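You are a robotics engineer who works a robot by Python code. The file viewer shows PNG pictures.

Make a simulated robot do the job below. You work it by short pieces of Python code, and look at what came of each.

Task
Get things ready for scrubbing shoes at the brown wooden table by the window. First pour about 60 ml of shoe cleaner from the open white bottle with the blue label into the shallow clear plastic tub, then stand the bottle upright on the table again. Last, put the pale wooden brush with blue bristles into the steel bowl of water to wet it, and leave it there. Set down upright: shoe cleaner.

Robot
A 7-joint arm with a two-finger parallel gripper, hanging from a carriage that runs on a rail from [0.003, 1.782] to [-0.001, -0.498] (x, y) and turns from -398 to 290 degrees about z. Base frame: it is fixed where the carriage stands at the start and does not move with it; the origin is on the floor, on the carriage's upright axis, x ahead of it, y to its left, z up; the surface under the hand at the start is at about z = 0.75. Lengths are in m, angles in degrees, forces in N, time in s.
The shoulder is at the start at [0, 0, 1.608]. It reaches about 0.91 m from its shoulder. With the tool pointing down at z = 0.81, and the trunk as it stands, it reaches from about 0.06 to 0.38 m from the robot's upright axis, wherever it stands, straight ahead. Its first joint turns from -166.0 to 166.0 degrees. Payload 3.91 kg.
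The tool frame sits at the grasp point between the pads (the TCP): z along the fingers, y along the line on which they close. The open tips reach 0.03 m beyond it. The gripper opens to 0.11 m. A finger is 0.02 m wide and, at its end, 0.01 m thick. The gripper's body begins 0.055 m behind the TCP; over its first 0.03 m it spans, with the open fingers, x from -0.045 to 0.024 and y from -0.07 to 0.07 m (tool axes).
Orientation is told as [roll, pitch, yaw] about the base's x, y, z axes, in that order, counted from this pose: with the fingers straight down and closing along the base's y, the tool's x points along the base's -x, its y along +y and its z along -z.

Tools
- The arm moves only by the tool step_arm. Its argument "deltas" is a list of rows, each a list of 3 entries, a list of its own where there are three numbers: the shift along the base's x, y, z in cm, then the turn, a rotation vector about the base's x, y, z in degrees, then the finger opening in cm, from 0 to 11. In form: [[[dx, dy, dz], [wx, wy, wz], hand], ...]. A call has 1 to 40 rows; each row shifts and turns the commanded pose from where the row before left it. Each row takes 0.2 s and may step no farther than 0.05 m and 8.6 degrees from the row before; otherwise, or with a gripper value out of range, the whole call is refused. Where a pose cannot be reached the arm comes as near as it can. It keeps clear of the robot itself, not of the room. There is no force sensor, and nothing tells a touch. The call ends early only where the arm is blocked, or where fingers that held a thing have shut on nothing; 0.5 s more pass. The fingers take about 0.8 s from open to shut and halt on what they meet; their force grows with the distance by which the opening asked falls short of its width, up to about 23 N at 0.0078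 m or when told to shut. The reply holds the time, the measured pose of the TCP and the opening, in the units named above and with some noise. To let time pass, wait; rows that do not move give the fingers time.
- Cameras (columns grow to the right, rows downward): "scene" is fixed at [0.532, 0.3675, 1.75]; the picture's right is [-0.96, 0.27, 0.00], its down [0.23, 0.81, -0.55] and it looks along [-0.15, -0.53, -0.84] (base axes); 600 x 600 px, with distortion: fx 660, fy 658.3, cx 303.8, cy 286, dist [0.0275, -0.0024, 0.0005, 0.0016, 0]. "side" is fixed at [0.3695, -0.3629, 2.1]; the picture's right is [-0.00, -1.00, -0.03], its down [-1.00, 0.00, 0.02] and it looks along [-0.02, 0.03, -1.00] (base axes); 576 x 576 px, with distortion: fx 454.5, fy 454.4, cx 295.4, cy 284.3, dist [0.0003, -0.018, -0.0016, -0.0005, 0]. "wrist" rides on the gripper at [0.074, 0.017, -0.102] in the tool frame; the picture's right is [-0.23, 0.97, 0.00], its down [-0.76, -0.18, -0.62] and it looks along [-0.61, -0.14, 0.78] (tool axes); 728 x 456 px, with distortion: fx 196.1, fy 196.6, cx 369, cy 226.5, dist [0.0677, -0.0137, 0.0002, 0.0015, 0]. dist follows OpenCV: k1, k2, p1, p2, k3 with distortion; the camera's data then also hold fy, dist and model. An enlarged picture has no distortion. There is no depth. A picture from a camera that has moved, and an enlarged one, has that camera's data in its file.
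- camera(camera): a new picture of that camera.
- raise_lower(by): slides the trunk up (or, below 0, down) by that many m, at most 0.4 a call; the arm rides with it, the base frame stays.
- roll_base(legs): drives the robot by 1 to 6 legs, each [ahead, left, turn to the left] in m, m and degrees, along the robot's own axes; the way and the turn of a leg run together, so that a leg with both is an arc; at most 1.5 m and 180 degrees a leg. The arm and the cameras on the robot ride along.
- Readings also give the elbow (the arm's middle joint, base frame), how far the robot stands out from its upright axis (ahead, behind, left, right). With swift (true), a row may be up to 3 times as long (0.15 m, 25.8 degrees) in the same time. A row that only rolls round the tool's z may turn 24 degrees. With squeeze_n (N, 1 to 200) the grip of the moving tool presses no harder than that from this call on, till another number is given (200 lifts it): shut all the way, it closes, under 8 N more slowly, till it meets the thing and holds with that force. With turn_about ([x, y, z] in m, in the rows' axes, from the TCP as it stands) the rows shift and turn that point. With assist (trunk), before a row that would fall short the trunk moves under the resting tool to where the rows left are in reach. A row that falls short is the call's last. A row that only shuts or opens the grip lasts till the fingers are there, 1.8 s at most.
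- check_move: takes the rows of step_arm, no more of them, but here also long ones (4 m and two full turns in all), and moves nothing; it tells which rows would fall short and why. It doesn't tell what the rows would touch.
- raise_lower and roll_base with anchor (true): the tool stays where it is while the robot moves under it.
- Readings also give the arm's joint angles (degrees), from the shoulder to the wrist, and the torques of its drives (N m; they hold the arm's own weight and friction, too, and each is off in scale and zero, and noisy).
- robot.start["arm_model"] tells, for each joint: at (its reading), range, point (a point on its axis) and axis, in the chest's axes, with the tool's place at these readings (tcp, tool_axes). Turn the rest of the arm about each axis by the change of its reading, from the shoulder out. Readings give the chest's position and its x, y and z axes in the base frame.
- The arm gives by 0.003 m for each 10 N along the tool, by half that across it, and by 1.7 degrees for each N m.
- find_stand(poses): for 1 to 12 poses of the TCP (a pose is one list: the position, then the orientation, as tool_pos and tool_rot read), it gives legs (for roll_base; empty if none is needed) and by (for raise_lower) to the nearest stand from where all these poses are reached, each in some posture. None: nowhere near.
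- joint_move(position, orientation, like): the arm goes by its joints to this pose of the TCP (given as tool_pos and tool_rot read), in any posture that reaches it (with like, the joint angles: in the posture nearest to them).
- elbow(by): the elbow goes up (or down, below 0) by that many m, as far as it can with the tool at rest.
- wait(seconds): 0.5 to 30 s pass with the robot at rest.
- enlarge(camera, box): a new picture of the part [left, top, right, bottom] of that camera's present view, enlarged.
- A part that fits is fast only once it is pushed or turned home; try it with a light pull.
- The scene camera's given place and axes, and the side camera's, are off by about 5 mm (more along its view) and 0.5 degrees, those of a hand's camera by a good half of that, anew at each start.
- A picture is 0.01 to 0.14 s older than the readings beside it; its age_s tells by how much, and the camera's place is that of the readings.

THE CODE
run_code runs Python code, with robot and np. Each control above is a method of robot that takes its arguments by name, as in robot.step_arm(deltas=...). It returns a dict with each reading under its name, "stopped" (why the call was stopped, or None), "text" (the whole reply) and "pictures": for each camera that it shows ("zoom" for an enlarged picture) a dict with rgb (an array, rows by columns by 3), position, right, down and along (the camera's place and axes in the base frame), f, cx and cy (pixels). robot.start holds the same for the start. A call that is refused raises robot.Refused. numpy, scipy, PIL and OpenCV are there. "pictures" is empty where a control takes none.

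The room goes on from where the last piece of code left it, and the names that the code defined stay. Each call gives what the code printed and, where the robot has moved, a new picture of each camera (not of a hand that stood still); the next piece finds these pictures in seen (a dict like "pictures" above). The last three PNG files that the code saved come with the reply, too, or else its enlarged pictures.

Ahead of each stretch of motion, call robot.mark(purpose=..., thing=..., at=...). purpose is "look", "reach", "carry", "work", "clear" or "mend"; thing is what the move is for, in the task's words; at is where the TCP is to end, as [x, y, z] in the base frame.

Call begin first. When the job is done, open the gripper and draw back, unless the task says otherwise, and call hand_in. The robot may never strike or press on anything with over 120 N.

Request:
begin()

```text
The code runs in /workdir/runs/start0.
time_s: 0.0
tool_pos: [0.2724, -0.4512, 1.1129]
tool_rot: [0.1, 0.0, 0.0]
finger_gap: 0.1101
joint angles: [17.6, 41.8, 73.7, 75.2, -39.7, -89.4, -85.7]
joint torques: [1.11, 16.13, -7.63, 5.09, 0.03, -0.14, -0.06]
elbow: [0.2213, -0.1068, 1.3467]
trunk travel left (down, up): [-0.53, 0.05]
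robot x, y, heading: [0.0017, 0.0001, 0.2]
stands out: [0.322, 0.096, 0.107, 0.52]
chest position: [-0.0003, -0.0002, 1.6078]
chest axes: [[1.0, 0.0, 0.0], [0.0, 1.0, 0.0], [0.0, 0.0, 1.0]]
at 0 s; pictures: scene, wrist, side
```

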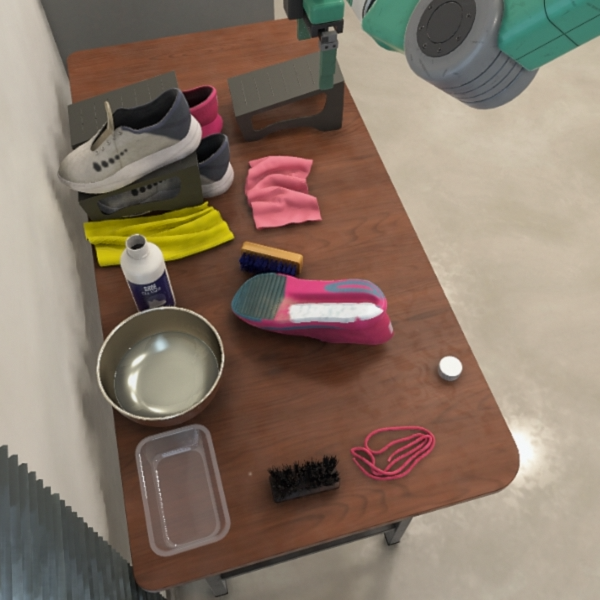

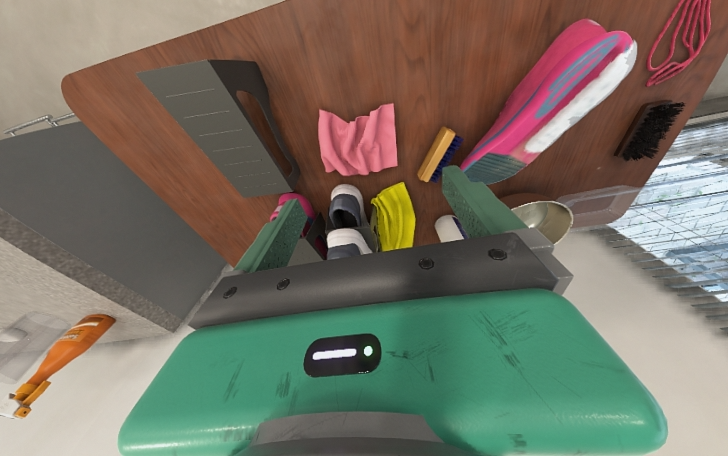

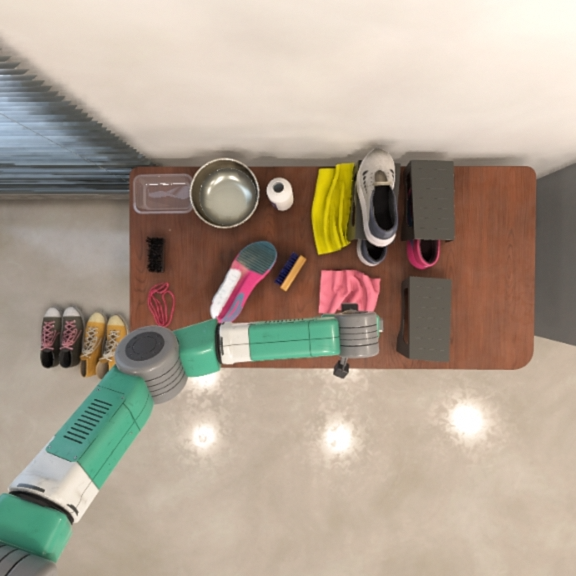

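```python
import json
s=robot.start
for k,v in s.items():
    if k not in('pictures',): print(k,v)
for c,p in s['pictures'].items():
    print(c,{k:v for k,v in p.items() if k!='rgb'})
r1=robot.enlarge(camera='scene',box=[90,215,210,335])
r2=robot.enlarge(camera='side',box=[230,150,330,250])
r3=robot.enlarge(camera='scene',box=[80,290,260,570])
print({k:v for k,v in r1['pictures']['zoom'].items() if k!='rgb'}, r1['pictures']['zoom']['rgb'].shape)
print(r1['text'])
```

```text
stopped None
text time_s: 0.0
tool_pos: [0.2724, -0.4512, 1.1129]
tool_rot: [0.1, 0.0, 0.0]
finger_gap: 0.1101
joint angles: [17.6, 41.8, 73.7, 75.2, -39.7, -89.4, -85.7]
joint torques: [1.11, 16.13, -7.63, 5.09, 0.03, -0.14, -0.06]
elbow: [0.2213, -0.1068, 1.3467]
trunk travel left (down, up): [-0.53, 0.05]
robot x, y, heading: [0.0017, 0.0001, 0.2]
stands out: [0.322, 0.096, 0.107, 0.52]
chest position: [-0.0003, -0.0002, 1.6078]
chest axes: [[1.0, 0.0, 0.0], [0.0, 1.0, 0.0], [0.0, 0.0, 1.0]]
time_s 0.0
tool_pos [0.2724, -0.4512, 1.1129]
tool_rot [0.1, 0.0, 0.0]
finger_gap 0.1101
joint angles [17.6, 41.8, 73.7, 75.2, -39.7, -89.4, -85.7]
joint torques [1.11, 16.13, -7.63, 5.09, 0.03, -0.14, -0.06]
elbow [0.2213, -0.1068, 1.3467]
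trunk travel left (down, up) [-0.53, 0.05]
robot x, y, heading [0.0017, 0.0001, 0.2]
stands out [0.322, 0.096, 0.107, 0.52]
chest position [-0.0003, -0.0002, 1.6078]
chest axes [[1.0, 0.0, 0.0], [0.0, 1.0, 0.0], [0.0, 0.0, 1.0]]
arm_model {'at': [17.63, 41.75, 73.69, 75.19, -39.73, -89.43, -85.74], 'range': [[-164.0, 164.0], [-66.0, 124.0], [-147.0, 147.0], [2.0, 147.0], [-164.0, 164.0], [-115.0, 115.0], [-172.0, 172.0]], 'point': [[0.0, 0.0, 0.1028], [0.0, 0.0, 0.0], [0.0677, -0.0215, -0.0796], [0.2223, -0.1084, -0.2583], [0.2543, -0.2162, -0.2882], [0.2717, -0.4498, -0.2905], [0.2717, -0.4498, -0.3605]], 'axis': [[0.0, 0.0, -1.0], [-0.3028, -0.9531, 0.0], [0.6346, -0.2016, -0.746], [-0.7674, -0.0508, -0.6391], [0.0742, -0.9972, -0.0099], [-0.9972, -0.0742, 0.0], [0.0, -0.0001, -1.0]], 'slides': [False, False, False, False, False, False, False], 'tcp': [0.2717, -0.4498, -0.4955], 'tool_axes': [[-1.0, 0.0, 0.0], [0.0, 1.0, -0.0001], [0.0, -0.0001, -1.0]]}
scene {'position': array([0.532 , 0.3675, 1.75  ]), 'right': array([-0.9617,  0.274 ,  0.    ]), 'down': array([ 0.2295,  0.8055, -0.5464]), 'along': array([-0.1497, -0.5255, -0.8375]), 'f': 660.0, 'cx': 303.8, 'cy': 286.0, 'fy': 658.3, 'dist': array([ 0.0275, -0.0024,  0.0005,  0.0016,  0.    ]), 'model': 'radial', 'age_s': 0.072}
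wrist {'position': array([ 0.1976, -0.4329,  1.2147]), 'right': array([2.276e-01, 9.737e-01, 4.000e-04]), 'down': array([ 0.7614, -0.1783,  0.6233]), 'along': array([ 0.6071, -0.1416, -0.782 ]), 'f': 196.1, 'cx': 369.0, 'cy': 226.5, 'fy': 196.6, 'dist': array([ 0.0677, -0.0137,  0.0002,  0.0015,  0.    ]), 'model': 'radial', 'age_s': 0.024}
side {'position': array([ 0.3695, -0.3629,  2.1   ]), 'right': array([-0.0017, -0.9997, -0.0251]), 'down': array([-0.9998,  0.0012,  0.0189]), 'along': array([-0.0189,  0.0251, -0.9995]), 'f': 454.5, 'cx': 295.4, 'cy': 284.3, 'fy': 454.4, 'dist': array([ 0.0003, -0.018 , -0.0016, -0.0005,  0.    ]), 'model': 'radial', 'age_s': 0.114}
{'position': array([0.532 , 0.3675, 1.75  ]), 'right': array([-0.9617,  0.274 ,  0.    ]), 'down': array([ 0.2295,  0.8055, -0.5464]), 'along': array([-0.1497, -0.5255, -0.8375]), 'f': 3292.8, 'cx': 1066.7, 'cy': 354.8, 'age_s': 0.072} (600, 600, 3)
4.99 times; it has an f, cx and cy of its own
at 0 s; pictures: 002_zoom.png, 003_zoom.png, 004_zoom.png
```

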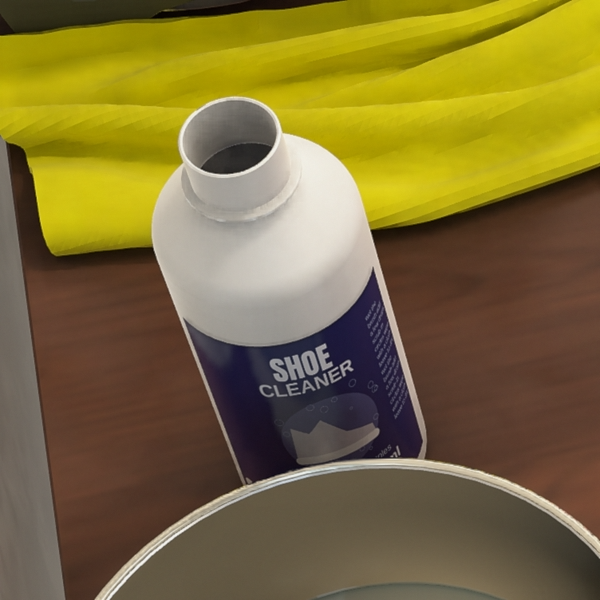

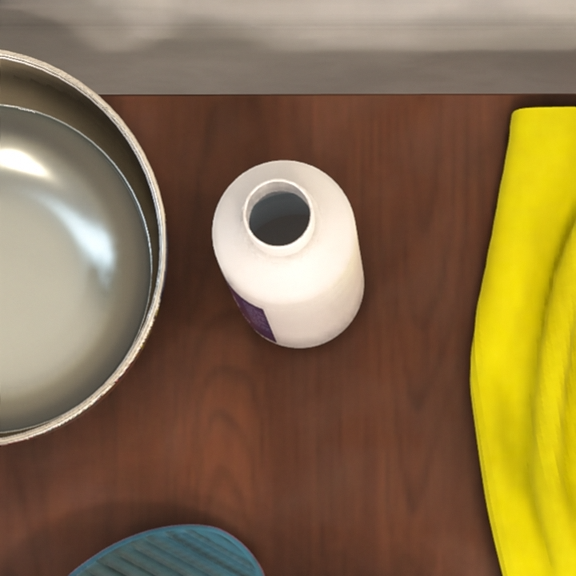

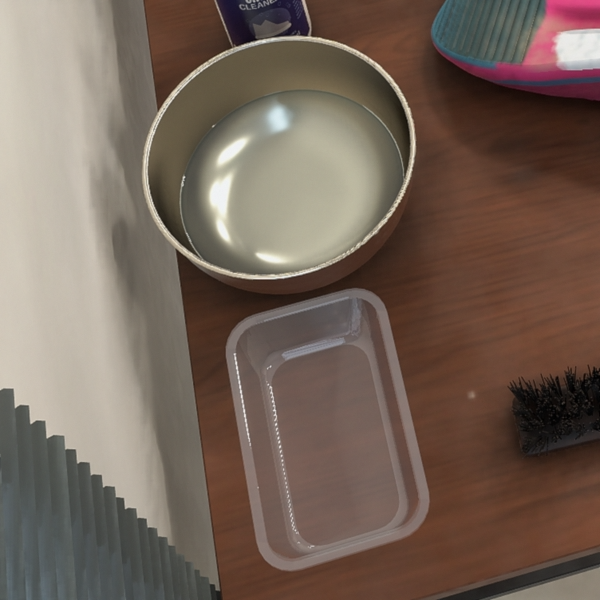

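```python
import cv2
from PIL import Image
from scipy.spatial.transform import Rotation as R
def ray(p,u,v):
    if 'dist' in p:
        K=np.array([[p['f'],0,p['cx']],[0,p.get('fy',p['f']),p['cy']],[0,0,1]])
        x,y=cv2.undistortPoints(np.array([[[u,v]]],float),K,np.array(p['dist']))[0,0]
    else:
        x,y=(u-p['cx'])/p['f'],(v-p['cy'])/p.get('fy',p['f'])
    d=np.array(p['along'])+x*np.array(p['right'])+y*np.array(p['down'])
    return np.array(p['position']),d/np.linalg.norm(d)
def onz(p,u,v,z):
    o,d=ray(p,u,v); return o+d*(z-o[2])/d[2]
def proj(p,X):
    X=np.atleast_2d(X)-np.array(p['position'])
    c=np.stack([X@np.array(p['right']),X@np.array(p['down']),X@np.array(p['along'])],1)
    K=np.array([[p['f'],0,p['cx']],[0,p.get('fy',p['f']),p['cy']],[0,0,1]])
    return cv2.projectPoints(c,np.zeros(3),np.zeros(3),K,np.array(p.get('dist',np.zeros(5)),float))[0][:,0]
def tri(*obs):
    A=np.zeros((3,3));b=np.zeros(3);rs=[]
    for p,u,v in obs:
        o,d=ray(p,u,v);M=np.eye(3)-np.outer(d,d);A+=M;b+=M@o;rs.append((o,M))
    X=np.linalg.solve(A,b)
    return X,[round(float(np.linalg.norm(M@(X-o))),4) for o,M in rs]
def zoom(c,box):
    return robot.enlarge(camera=c,box=box)['pictures']['zoom']
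np.set_printoptions(precision=4,suppress=True)
zb_sc=r1['pictures']['zoom'];zb_sd=r2['pictures']['zoom'];zt_sc=r3['pictures']['zoom']
P0=robot.start['pictures']
print('mouth',tri((zb_sc,230,137),(zb_sd,279,214)))
print('table corner', tri((P0['scene'],250,474),(P0['side'],152,230)))
zt_sd=zoom('side',[122,150,267,240])
zr_sd=zoom('side',[245,225,341,321])
zr_sc=zoom('scene',[220,210,320,310])
```

```text
mouth (array([ 0.6046, -0.2915,  0.9329]), [0.0085, 0.0085])
table corner (array([0.5128, 0.0725, 0.8222]), [0.0138, 0.0138])
at 0 s; pictures: 005_zoom.png, 006_zoom.png, 007_zoom.png
```

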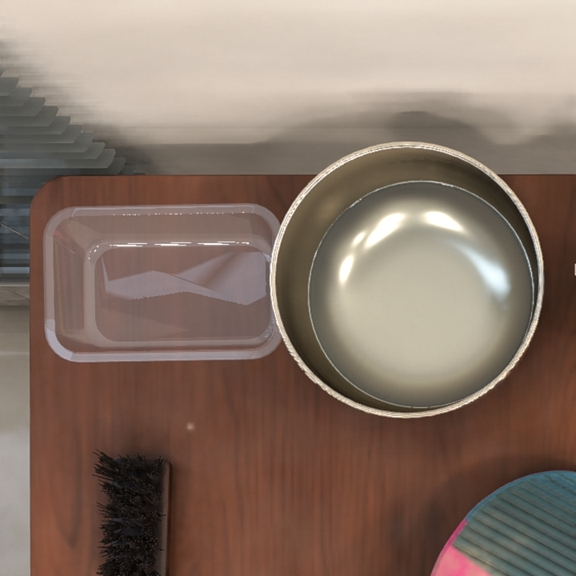

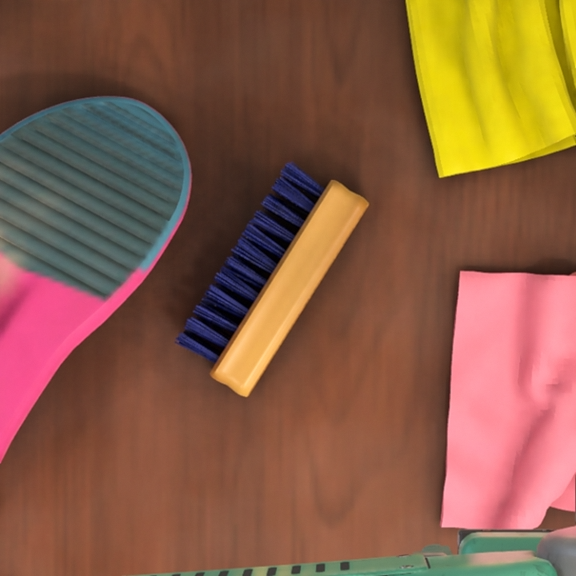

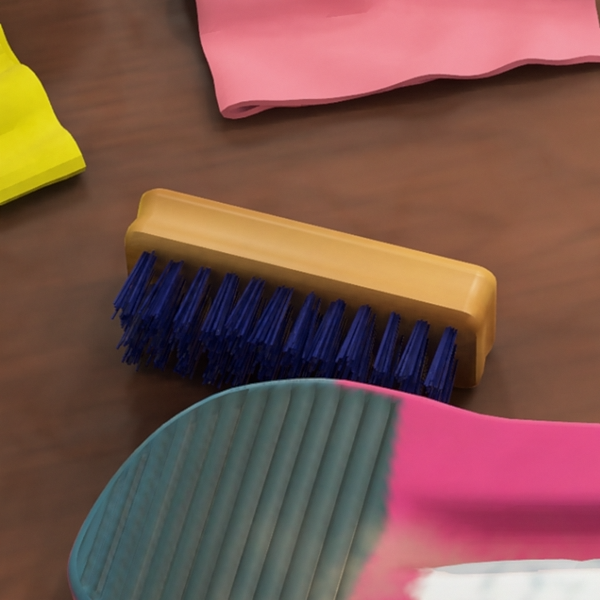

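```python
zw1=zoom('wrist',[370,100,500,200])
zw2=zoom('wrist',[540,130,670,230])
zw3=zoom('wrist',[400,170,590,270])
```

```text
at 0 s; pictures: 008_zoom.png, 009_zoom.png, 010_zoom.png
```

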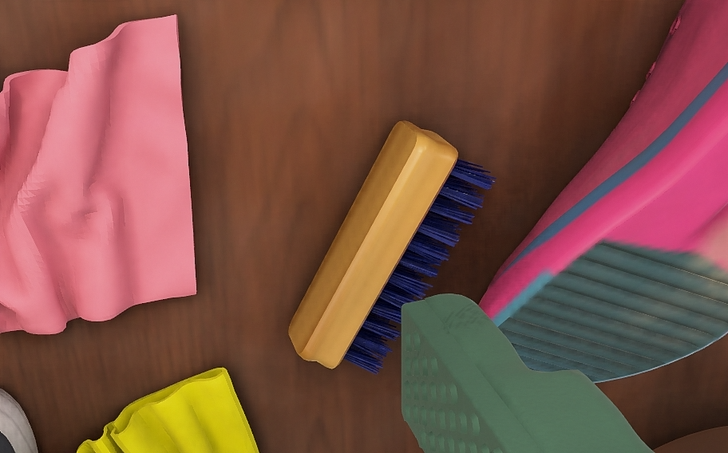

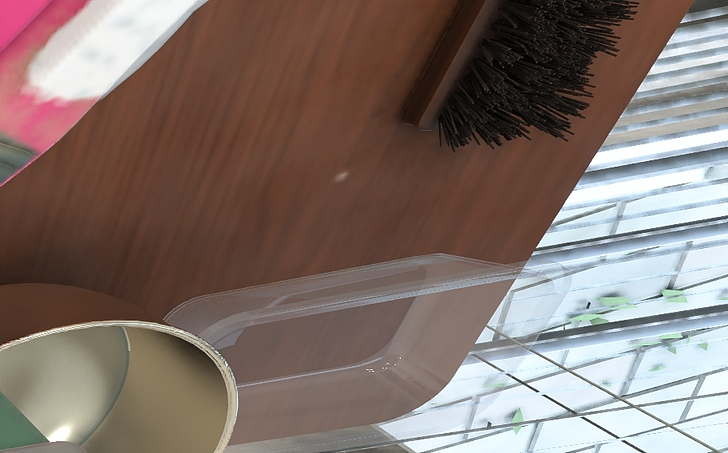

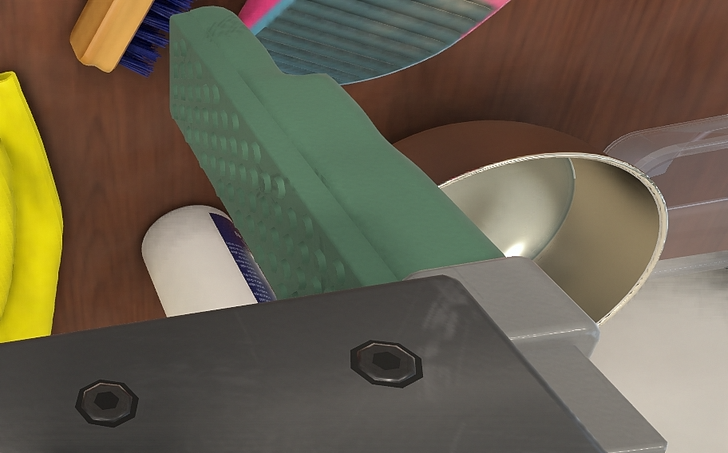

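```python
zh_sc=zoom('scene',[270,0,380,110])
zh_sd=zoom('side',[300,285,400,385])
zw4=zoom('wrist',[230,130,530,300])
```

```text
at 0 s; pictures: 011_zoom.png, 012_zoom.png, 013_zoom.png
```

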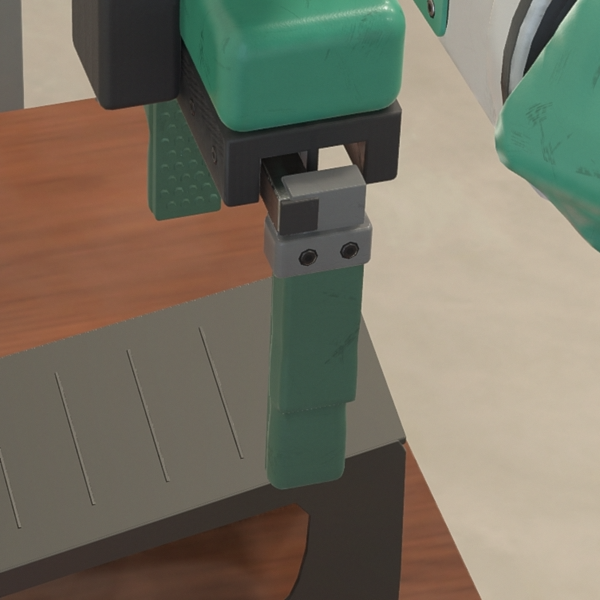

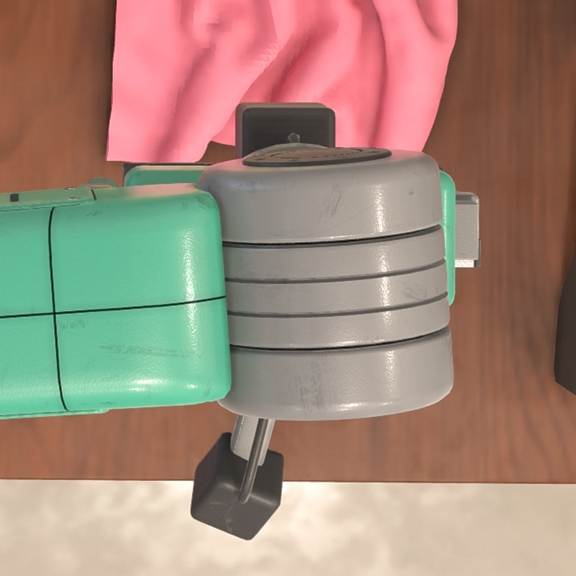

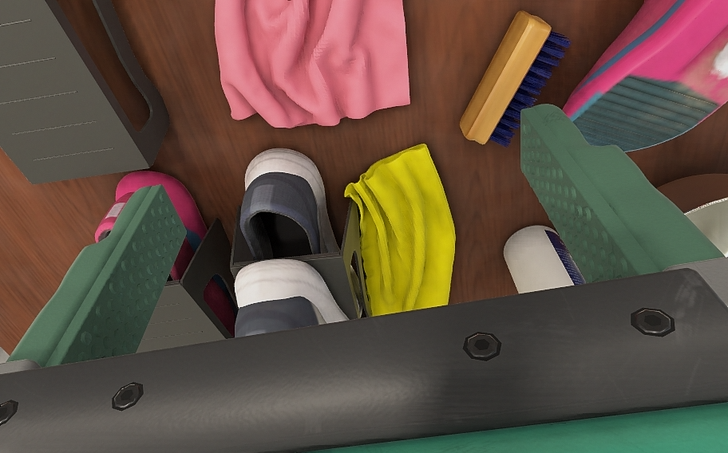

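```python
zk_sc=zoom('scene',[215,40,355,180])
zk_sd=zoom('side',[380,270,476,366])
zk_w=zoom('wrist',[120,45,330,205])
```

```text
at 0 s; pictures: 014_zoom.png, 015_zoom.png, 016_zoom.png
```

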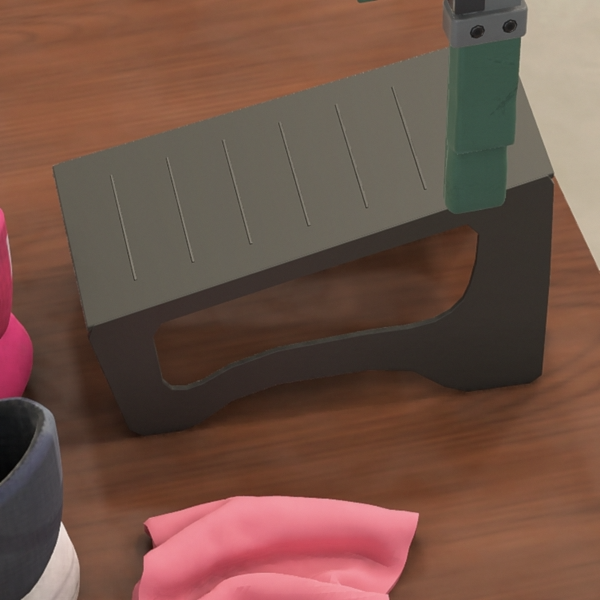

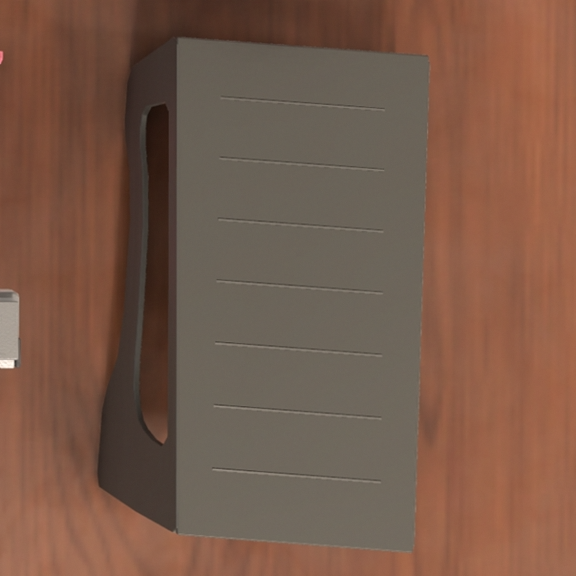

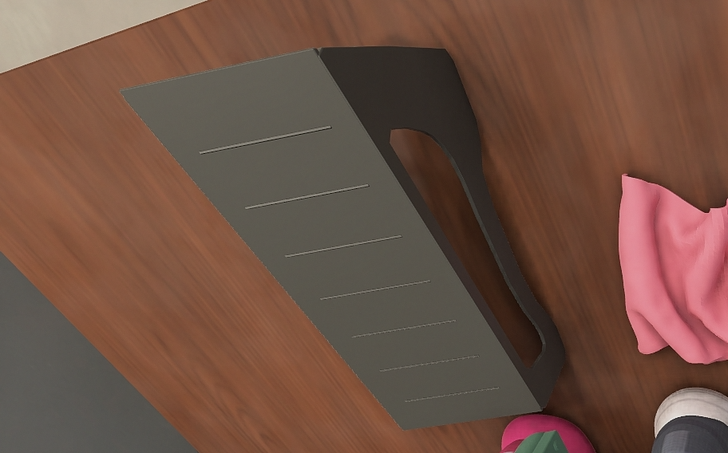

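```python
zl_sc=zoom('scene',[335,345,485,495])
zl_sd=zoom('side',[115,235,211,331])
zl_w=zoom('wrist',[600,0,728,110])
```

```text
at 0 s; pictures: 017_zoom.png, 018_zoom.png, 019_zoom.png
```

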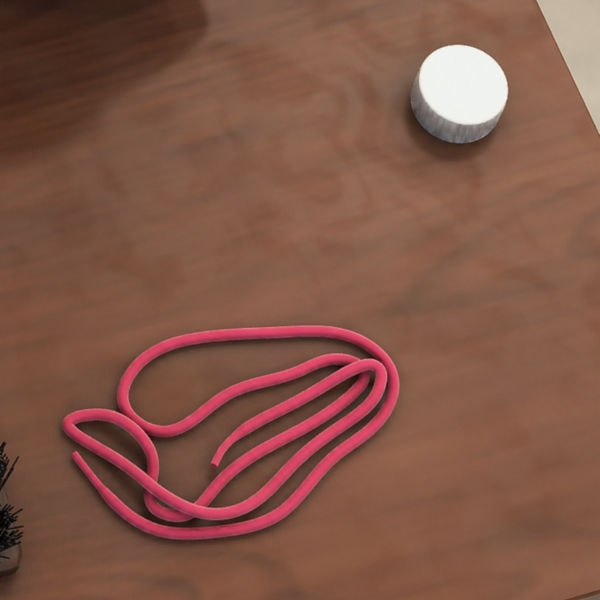

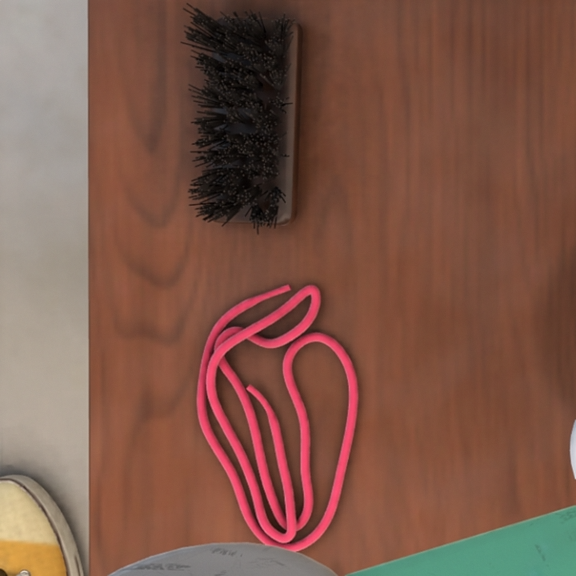

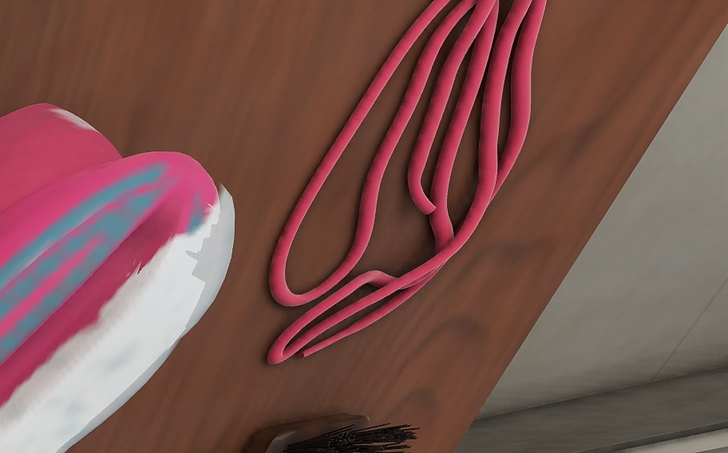

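```python
from scipy.optimize import least_squares
T0=np.diag([-1.,1,-1])
def Rtool(rot): return R.from_euler('xyz',rot,degrees=True).as_matrix()@T0
def rotof(M): return R.from_matrix(M@T0.T).as_euler('xyz',degrees=True)
def fix(p,c):
    B=np.stack([p['right'],p['down'],p['along']],1)
    U,_,Vt=np.linalg.svd(B);B=U@Vt
    B2=B@R.from_rotvec(c[3:]).as_matrix()
    q=dict(p);q['position']=np.array(p['position'])+B@c[:3];q['right'],q['down'],q['along']=B2.T
    return q
pts={
'spot':[('side',zt_sd,190,427),('scene',zt_sc,471,395),('wrist',zw2,341,177)],
'pink1':[('side',zr_sd,461,271),('scene',zr_sc,221,110),('wrist',zw1,196,294)],
'yel':[('side',zr_sd,440,177),('scene',zr_sc,86,168),('wrist',zw1,225,368)],
'pink2':[('side',zr_sd,442,526),('wrist',zw1,177,14)],
'pink3':[('scene',zk_sc,419,513),('wrist',zk_w,622,175)],
'rk1':[('scene',zk_sc,54,167),('side',zk_sd,430,56),('wrist',zk_w,403,430)],
'rk2':[('scene',zk_sc,88,327),('side',zk_sd,177,38),('wrist',zk_w,542,410)],
'rk3':[('scene',zk_sc,553,176),('side',zk_sd,177,533),('wrist',zk_w,319,49)],
'rk4':[('side',zk_sd,414,551),('wrist',zk_w,120,90)],
'rk5':[('scene',zk_sc,425,189),('side',zk_sd,214,405),('wrist',zk_w,368,185)],
'rk6':[('scene',zk_sc,392,87),('side',zk_sd,381,417),('wrist',zk_w,246,208)],
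'lace1':[('scene',zl_sc,75,454),('side',zl_sd,290,288),('wrist',zl_w,303,354)],
'lace2':[('scene',zl_sc,214,464),('side',zl_sd,249,388),('wrist',zl_w,432,211)],
'mouth':[('scene',zb_sc,230,137),('side',zb_sd,279,214)],
}
tp=np.array(robot.start['tool_pos']);Rt=Rtool(robot.start['tool_rot'])
known=[('scene',zh_sc,307,485,tp+Rt@[0,0.064,0.03]),('scene',zh_sc,187,216,tp+Rt@[0,-0.055,0.03]),
       ('wrist',zw4,521,139,tp+Rt@[0,0.055,0.03]),('wrist',zw4,174,208,tp+Rt@[0,-0.055,0.03])]
for c,p,u,v,X in known: print(c,u,v,proj(p,X))
cams=['scene','side','wrist']
def ba(pts,known,verbose=True):
    names=list(pts)
    X0=np.array([tri(*[(p,u,v) for c,p,u,v in pts[n]])[0] for n in names])
    def res(x):
        C={c:x[6*i:6*i+6] for i,c in enumerate(cams)};X=x[18:].reshape(-1,3);r=[]
        for c in cams:
            k=0.6 if c=='wrist' else 1
            r+=list(C[c][:3]/(np.array([.004,.004,.006])*k))+list(C[c][3:]/(np.radians(.4)*k))
        for n,Xi in zip(names,X):
            for c,p,u,v in pts[n]:
                r+=list((proj(fix(p,C[c]),Xi)[0]-[u,v])/1.5)
        for c,p,u,v,Xi in known:
            d=np.linalg.norm(Xi-p['position'])
            r+=list((proj(fix(p,C[c]),Xi)[0]-[u,v])/(p['f']*0.002/d))
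        r.append((X[0,2]-0.75)/0.004)
        return np.array(r)
    s=least_squares(res,np.r_[np.zeros(18),X0.ravel()],x_scale=0.005)
    C={c:s.x[6*i:6*i+6] for i,c in enumerate(cams)}
    if verbose:
        print('cost',s.cost,len(s.fun)-len(s.x))
        for c in cams: print(c,C[c][:3],np.degrees(C[c][3:]))
        for n,Xi in zip(names,s.x[18:].reshape(-1,3)): print(n,Xi,tri(*[(fix(p,C[c]),u,v) for c,p,u,v in pts[n]])[1])
        for c,p,u,v,X in known: print(c,u,v,proj(fix(p,C[c]),X))
    return C
C=ba(pts,known)
```

```text
scene 307 485 [[340.5409 461.6875]]
scene 187 216 [[219.9886 200.0876]]
wrist 521 139 [[520.9625 145.6161]]
wrist 174 208 [[171.4457 216.7376]]
cost 6.8262343445659335 43
scene [ 0.0021 -0.0035  0.0029] [ 0.0818  0.4495 -0.1425]
side [ 0.0017 -0.0008 -0.0018] [0.2245 0.0329 0.1184]
wrist [-0.0001  0.0023 -0.0038] [-0.1214 -0.1681 -0.1467]
spot [0.514  0.0434 0.7489] [0.0005, 0.0003, 0.0002]
pink1 [ 0.3915 -0.4102  0.7556] [0.0002, 0.0001, 0.0001]
yel [ 0.4379 -0.4002  0.7541] [0.0004, 0.0002, 0.0003]
pink2 [ 0.2653 -0.4003  0.7504] [0.0001, 0.0001]
pink3 [ 0.2403 -0.5463  0.7629] [0.0002, 0.0002]
rk1 [ 0.3634 -0.7731  0.8139] [0.0002, 0.0001, 0.0002]
rk2 [ 0.3723 -0.6548  0.8157] [0.0005, 0.0004, 0.0005]
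rk3 [ 0.1481 -0.6433  0.8638] [0.0003, 0.0005, 0.0007]
rk4 [ 0.1395 -0.7506  0.8633] [0.0001, 0.0001]
rk5 [ 0.2044 -0.6631  0.8533] [0.0002, 0.0002, 0.0003]
rk6 [ 0.1988 -0.7388  0.8531] [0.0001, 0.0001, 0.0002]
lace1 [0.3548 0.0644 0.7506] [0.0001, 0.0003, 0.0002]
lace2 [0.3054 0.0839 0.7548] [0.0001, 0.0002, 0.0001]
mouth [ 0.6015 -0.2936  0.9354] [0.0001, 0.0001]
scene 307 485 [[307.7895 477.64  ]]
scene 187 216 [[188.0648 214.4297]]
wrist 521 139 [[518.7776 139.7569]]
wrist 174 208 [[177.3668 209.0587]]
at 0 s; pictures: none, as the robot has not moved
```

```python
F=lambda c,p: fix(p,C[c])
def zf(c,box): return F(c,zoom(c,box))
b_sc=zf('scene',[98,222,198,322]); b_sd=zf('side',[232,146,328,242])
def circ(c,r,n=120,ax=None):
    t=np.linspace(0,2*np.pi,n)
    if ax is None: e1,e2=np.array([1.,0,0]),np.array([0,1.,0])
    else:
        ax=np.array(ax)/np.linalg.norm(ax);e1=np.cross(ax,[.3,.5,.1]);e1/=np.linalg.norm(e1);e2=np.cross(ax,e1)
    return np.array(c)+r*(np.outer(np.cos(t),e1)+np.outer(np.sin(t),e2))
def over(p,curves,name,sc=2,crop=None,gamma=1):
    im=p['rgb'].copy()
    if gamma!=1: im=(255*(im/255.)**gamma).astype(np.uint8)
    im=cv2.resize(im,None,fx=sc,fy=sc,interpolation=cv2.INTER_CUBIC)
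    for cv in curves:
        uv=(proj(p,cv)+0.5)*sc-0.5
        cv2.polylines(im,[np.round(uv*16).astype(np.int32)],False,(0,255,0),1,cv2.LINE_AA,4)
    if crop: im=im[int(crop[1]*sc):int(crop[3]*sc),int(crop[0]*sc):int(crop[2]*sc)]
    Image.fromarray(im).save(name)
over(b_sc,[],'a.png',2,[100,50,520,560],gamma=0.8)
over(b_sd,[],'b.png',4,[180,150,400,410])
```

```text
at 0 s; pictures: a.png, b.png
```

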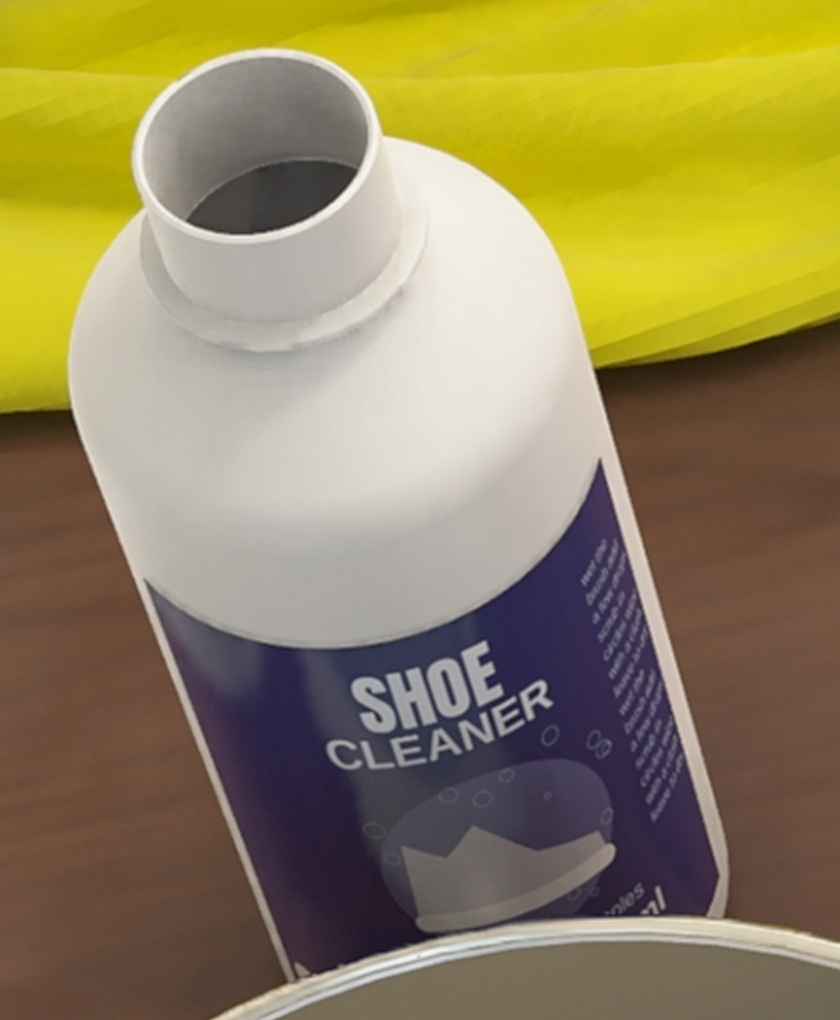

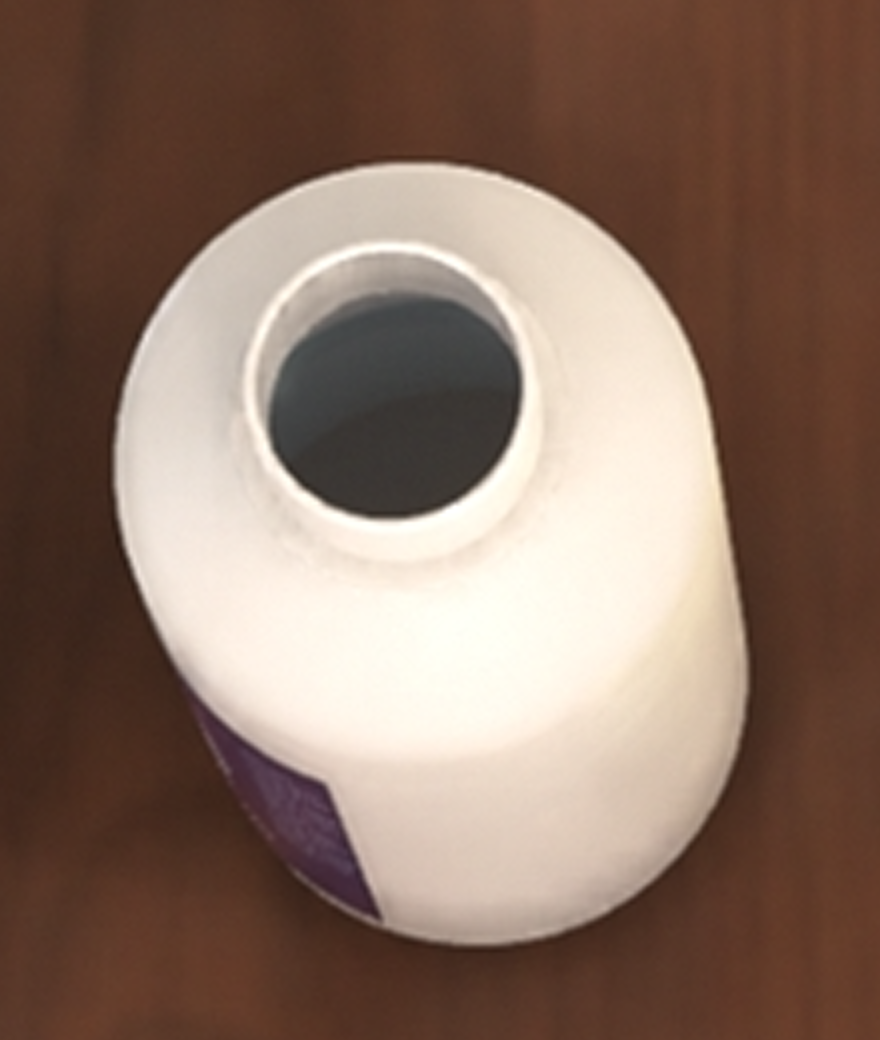

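```python
def zavg(c,box,n=8):
    ps=[zoom(c,box) for i in range(n)]
    p=F(c,ps[0]);p['f32']=np.mean([q['rgb'].astype(float) for q in ps],0);p['rgb']=np.round(p['f32']).astype(np.uint8);return p
b_sd=zavg('side',[232,146,328,242],12)
im=b_sd['f32'][200:290,232:322]
im=np.clip((im-35)/(105-35),0,1)*255
Image.fromarray(cv2.resize(im.astype(np.float32),None,fx=10,fy=10,interpolation=cv2.INTER_CUBIC).clip(0,255).astype(np.uint8)).save('c.png')
m,_=tri((b_sc,100+257.5/2-.25,50+146/2-.25),(b_sd,180+388/4-.375,150+386/4-.375));print(m,_)
bx,by=m[:2]
prof=[(0.0155,m[2]),(0.0155,m[2]-.018),(0.0335,0.885),(0.0335,0.755)]
cs=[circ([bx,by,z],r) for r,z in prof]
over(b_sc,cs,'a.png',2,[100,50,520,560],gamma=0.8)
over(b_sd,cs,'b.png',4,[180,150,400,410])
```

```text
[ 0.6015 -0.2928  0.9364] [0.0003, 0.0003]
at 0 s; pictures: c.png, a.png, b.png
```

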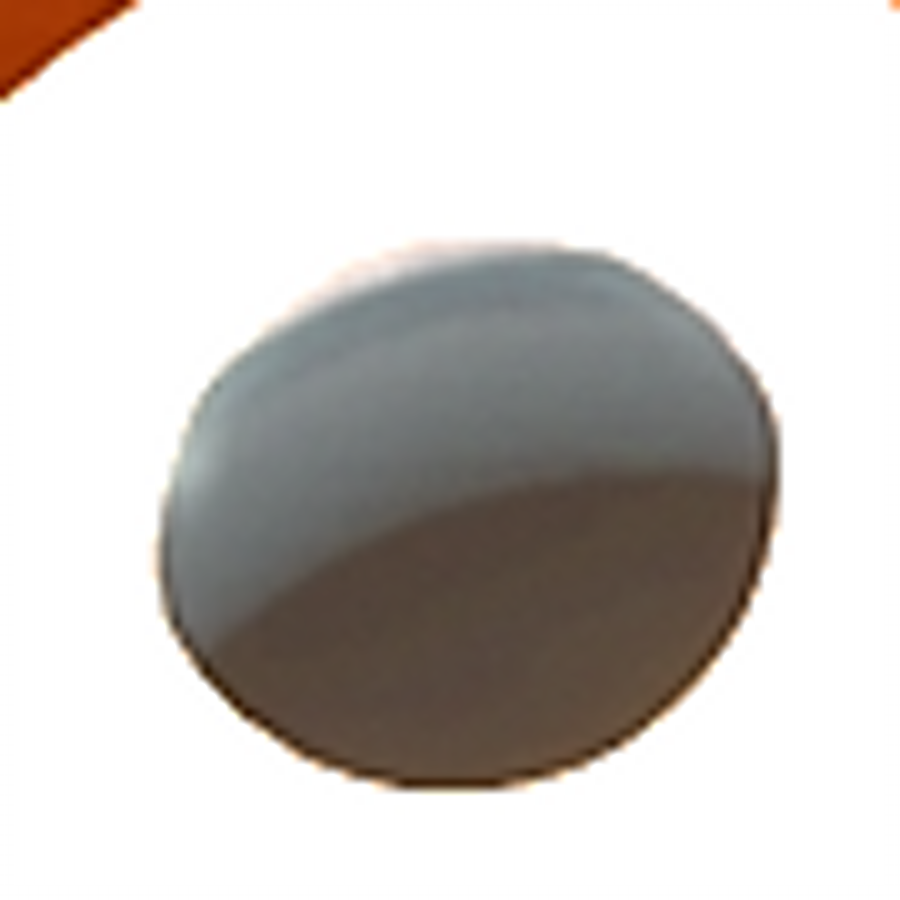

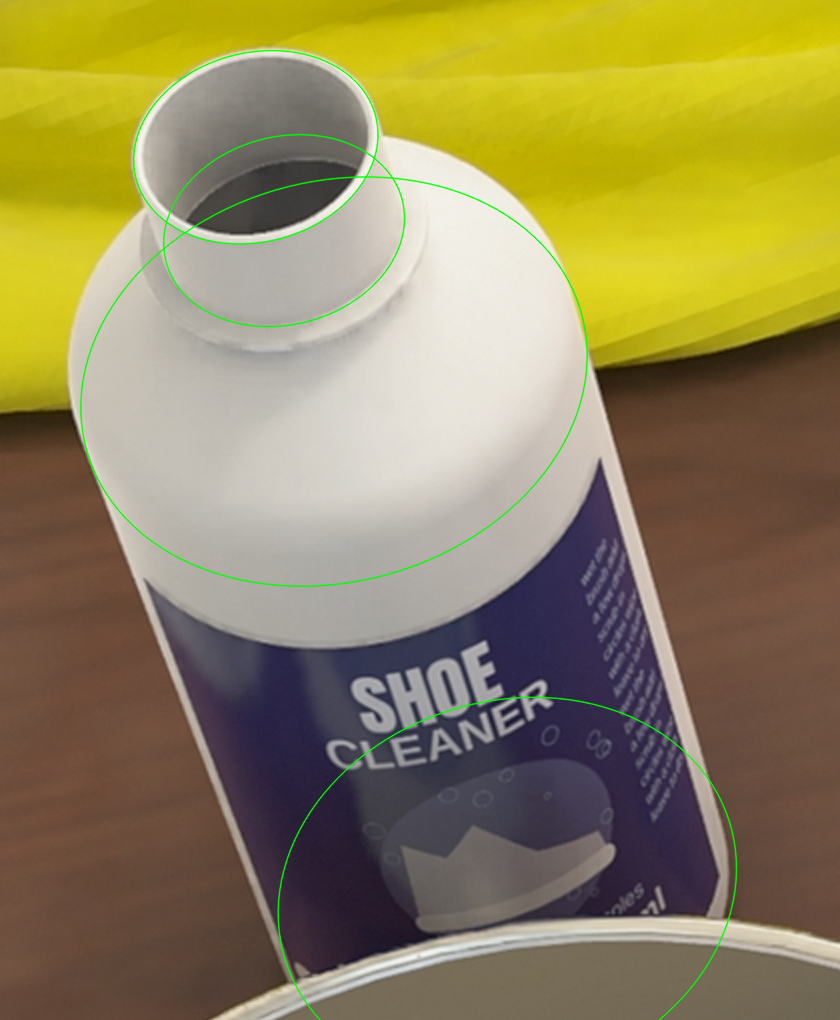

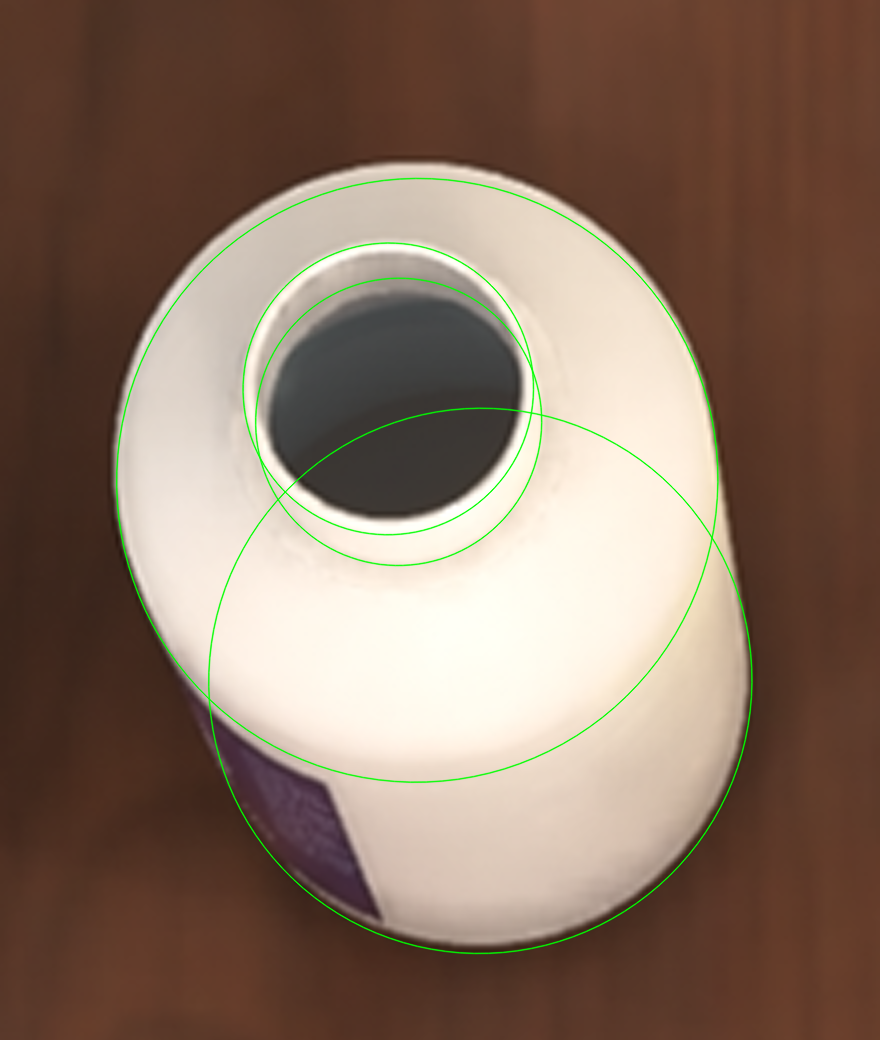

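```python
def cylhit(p,u,v,c,r):
    o,d=ray(p,u,v);a=d[:2]@d[:2];oc=o[:2]-c;b=2*oc@d[:2];cc=oc@oc-r*r
    t=(-b+np.sqrt(b*b-4*a*cc))/(2*a);return o+t*d
for (u,v) in [(520,305),(400,325),(300,375),(600,310),(620,468),(450,500),(300,580),(740,478)]:
    print(u,v,[cylhit(b_sd,232+u/10-.45,200+v/10-.45,m[:2],r)[2].round(4) for r in (0.032,0.0325)])
im=b_sd['f32'][215:265,240:320]
im=cv2.GaussianBlur(im,(0,0),0.7)
g=im[...,2]-im[...,0]
l=im.mean(2)
o=np.vstack([np.clip((g+10)/25,0,1),np.clip((l-58)/(80-58),0,1)])*255
Image.fromarray(cv2.resize(o.astype(np.float32),None,fx=10,fy=10,interpolation=cv2.INTER_CUBIC).clip(0,255).astype(np.uint8)).save('c.png')
t_sc=zavg('scene',[112,418,256,562],6); t_sd=zavg('side',[116,146,212,242],6)
over(t_sc,[],'a.png',2); over(t_sd,[],'b.png',2,[60,120,520,460])
```

```text
520 305 [np.float64(0.8157), np.float64(0.8133)]
400 325 [np.float64(0.8173), np.float64(0.815)]
300 375 [np.float64(0.8157), np.float64(0.8133)]
600 310 [np.float64(0.8131), np.float64(0.8106)]
620 468 [np.float64(0.7758), np.float64(0.7733)]
450 500 [np.float64(0.776), np.float64(0.7736)]
300 580 [np.float64(0.7745), np.float64(0.772)]
740 478 [np.float64(0.7742), np.float64(0.7716)]
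at 0 s; pictures: c.png, a.png, b.png
```

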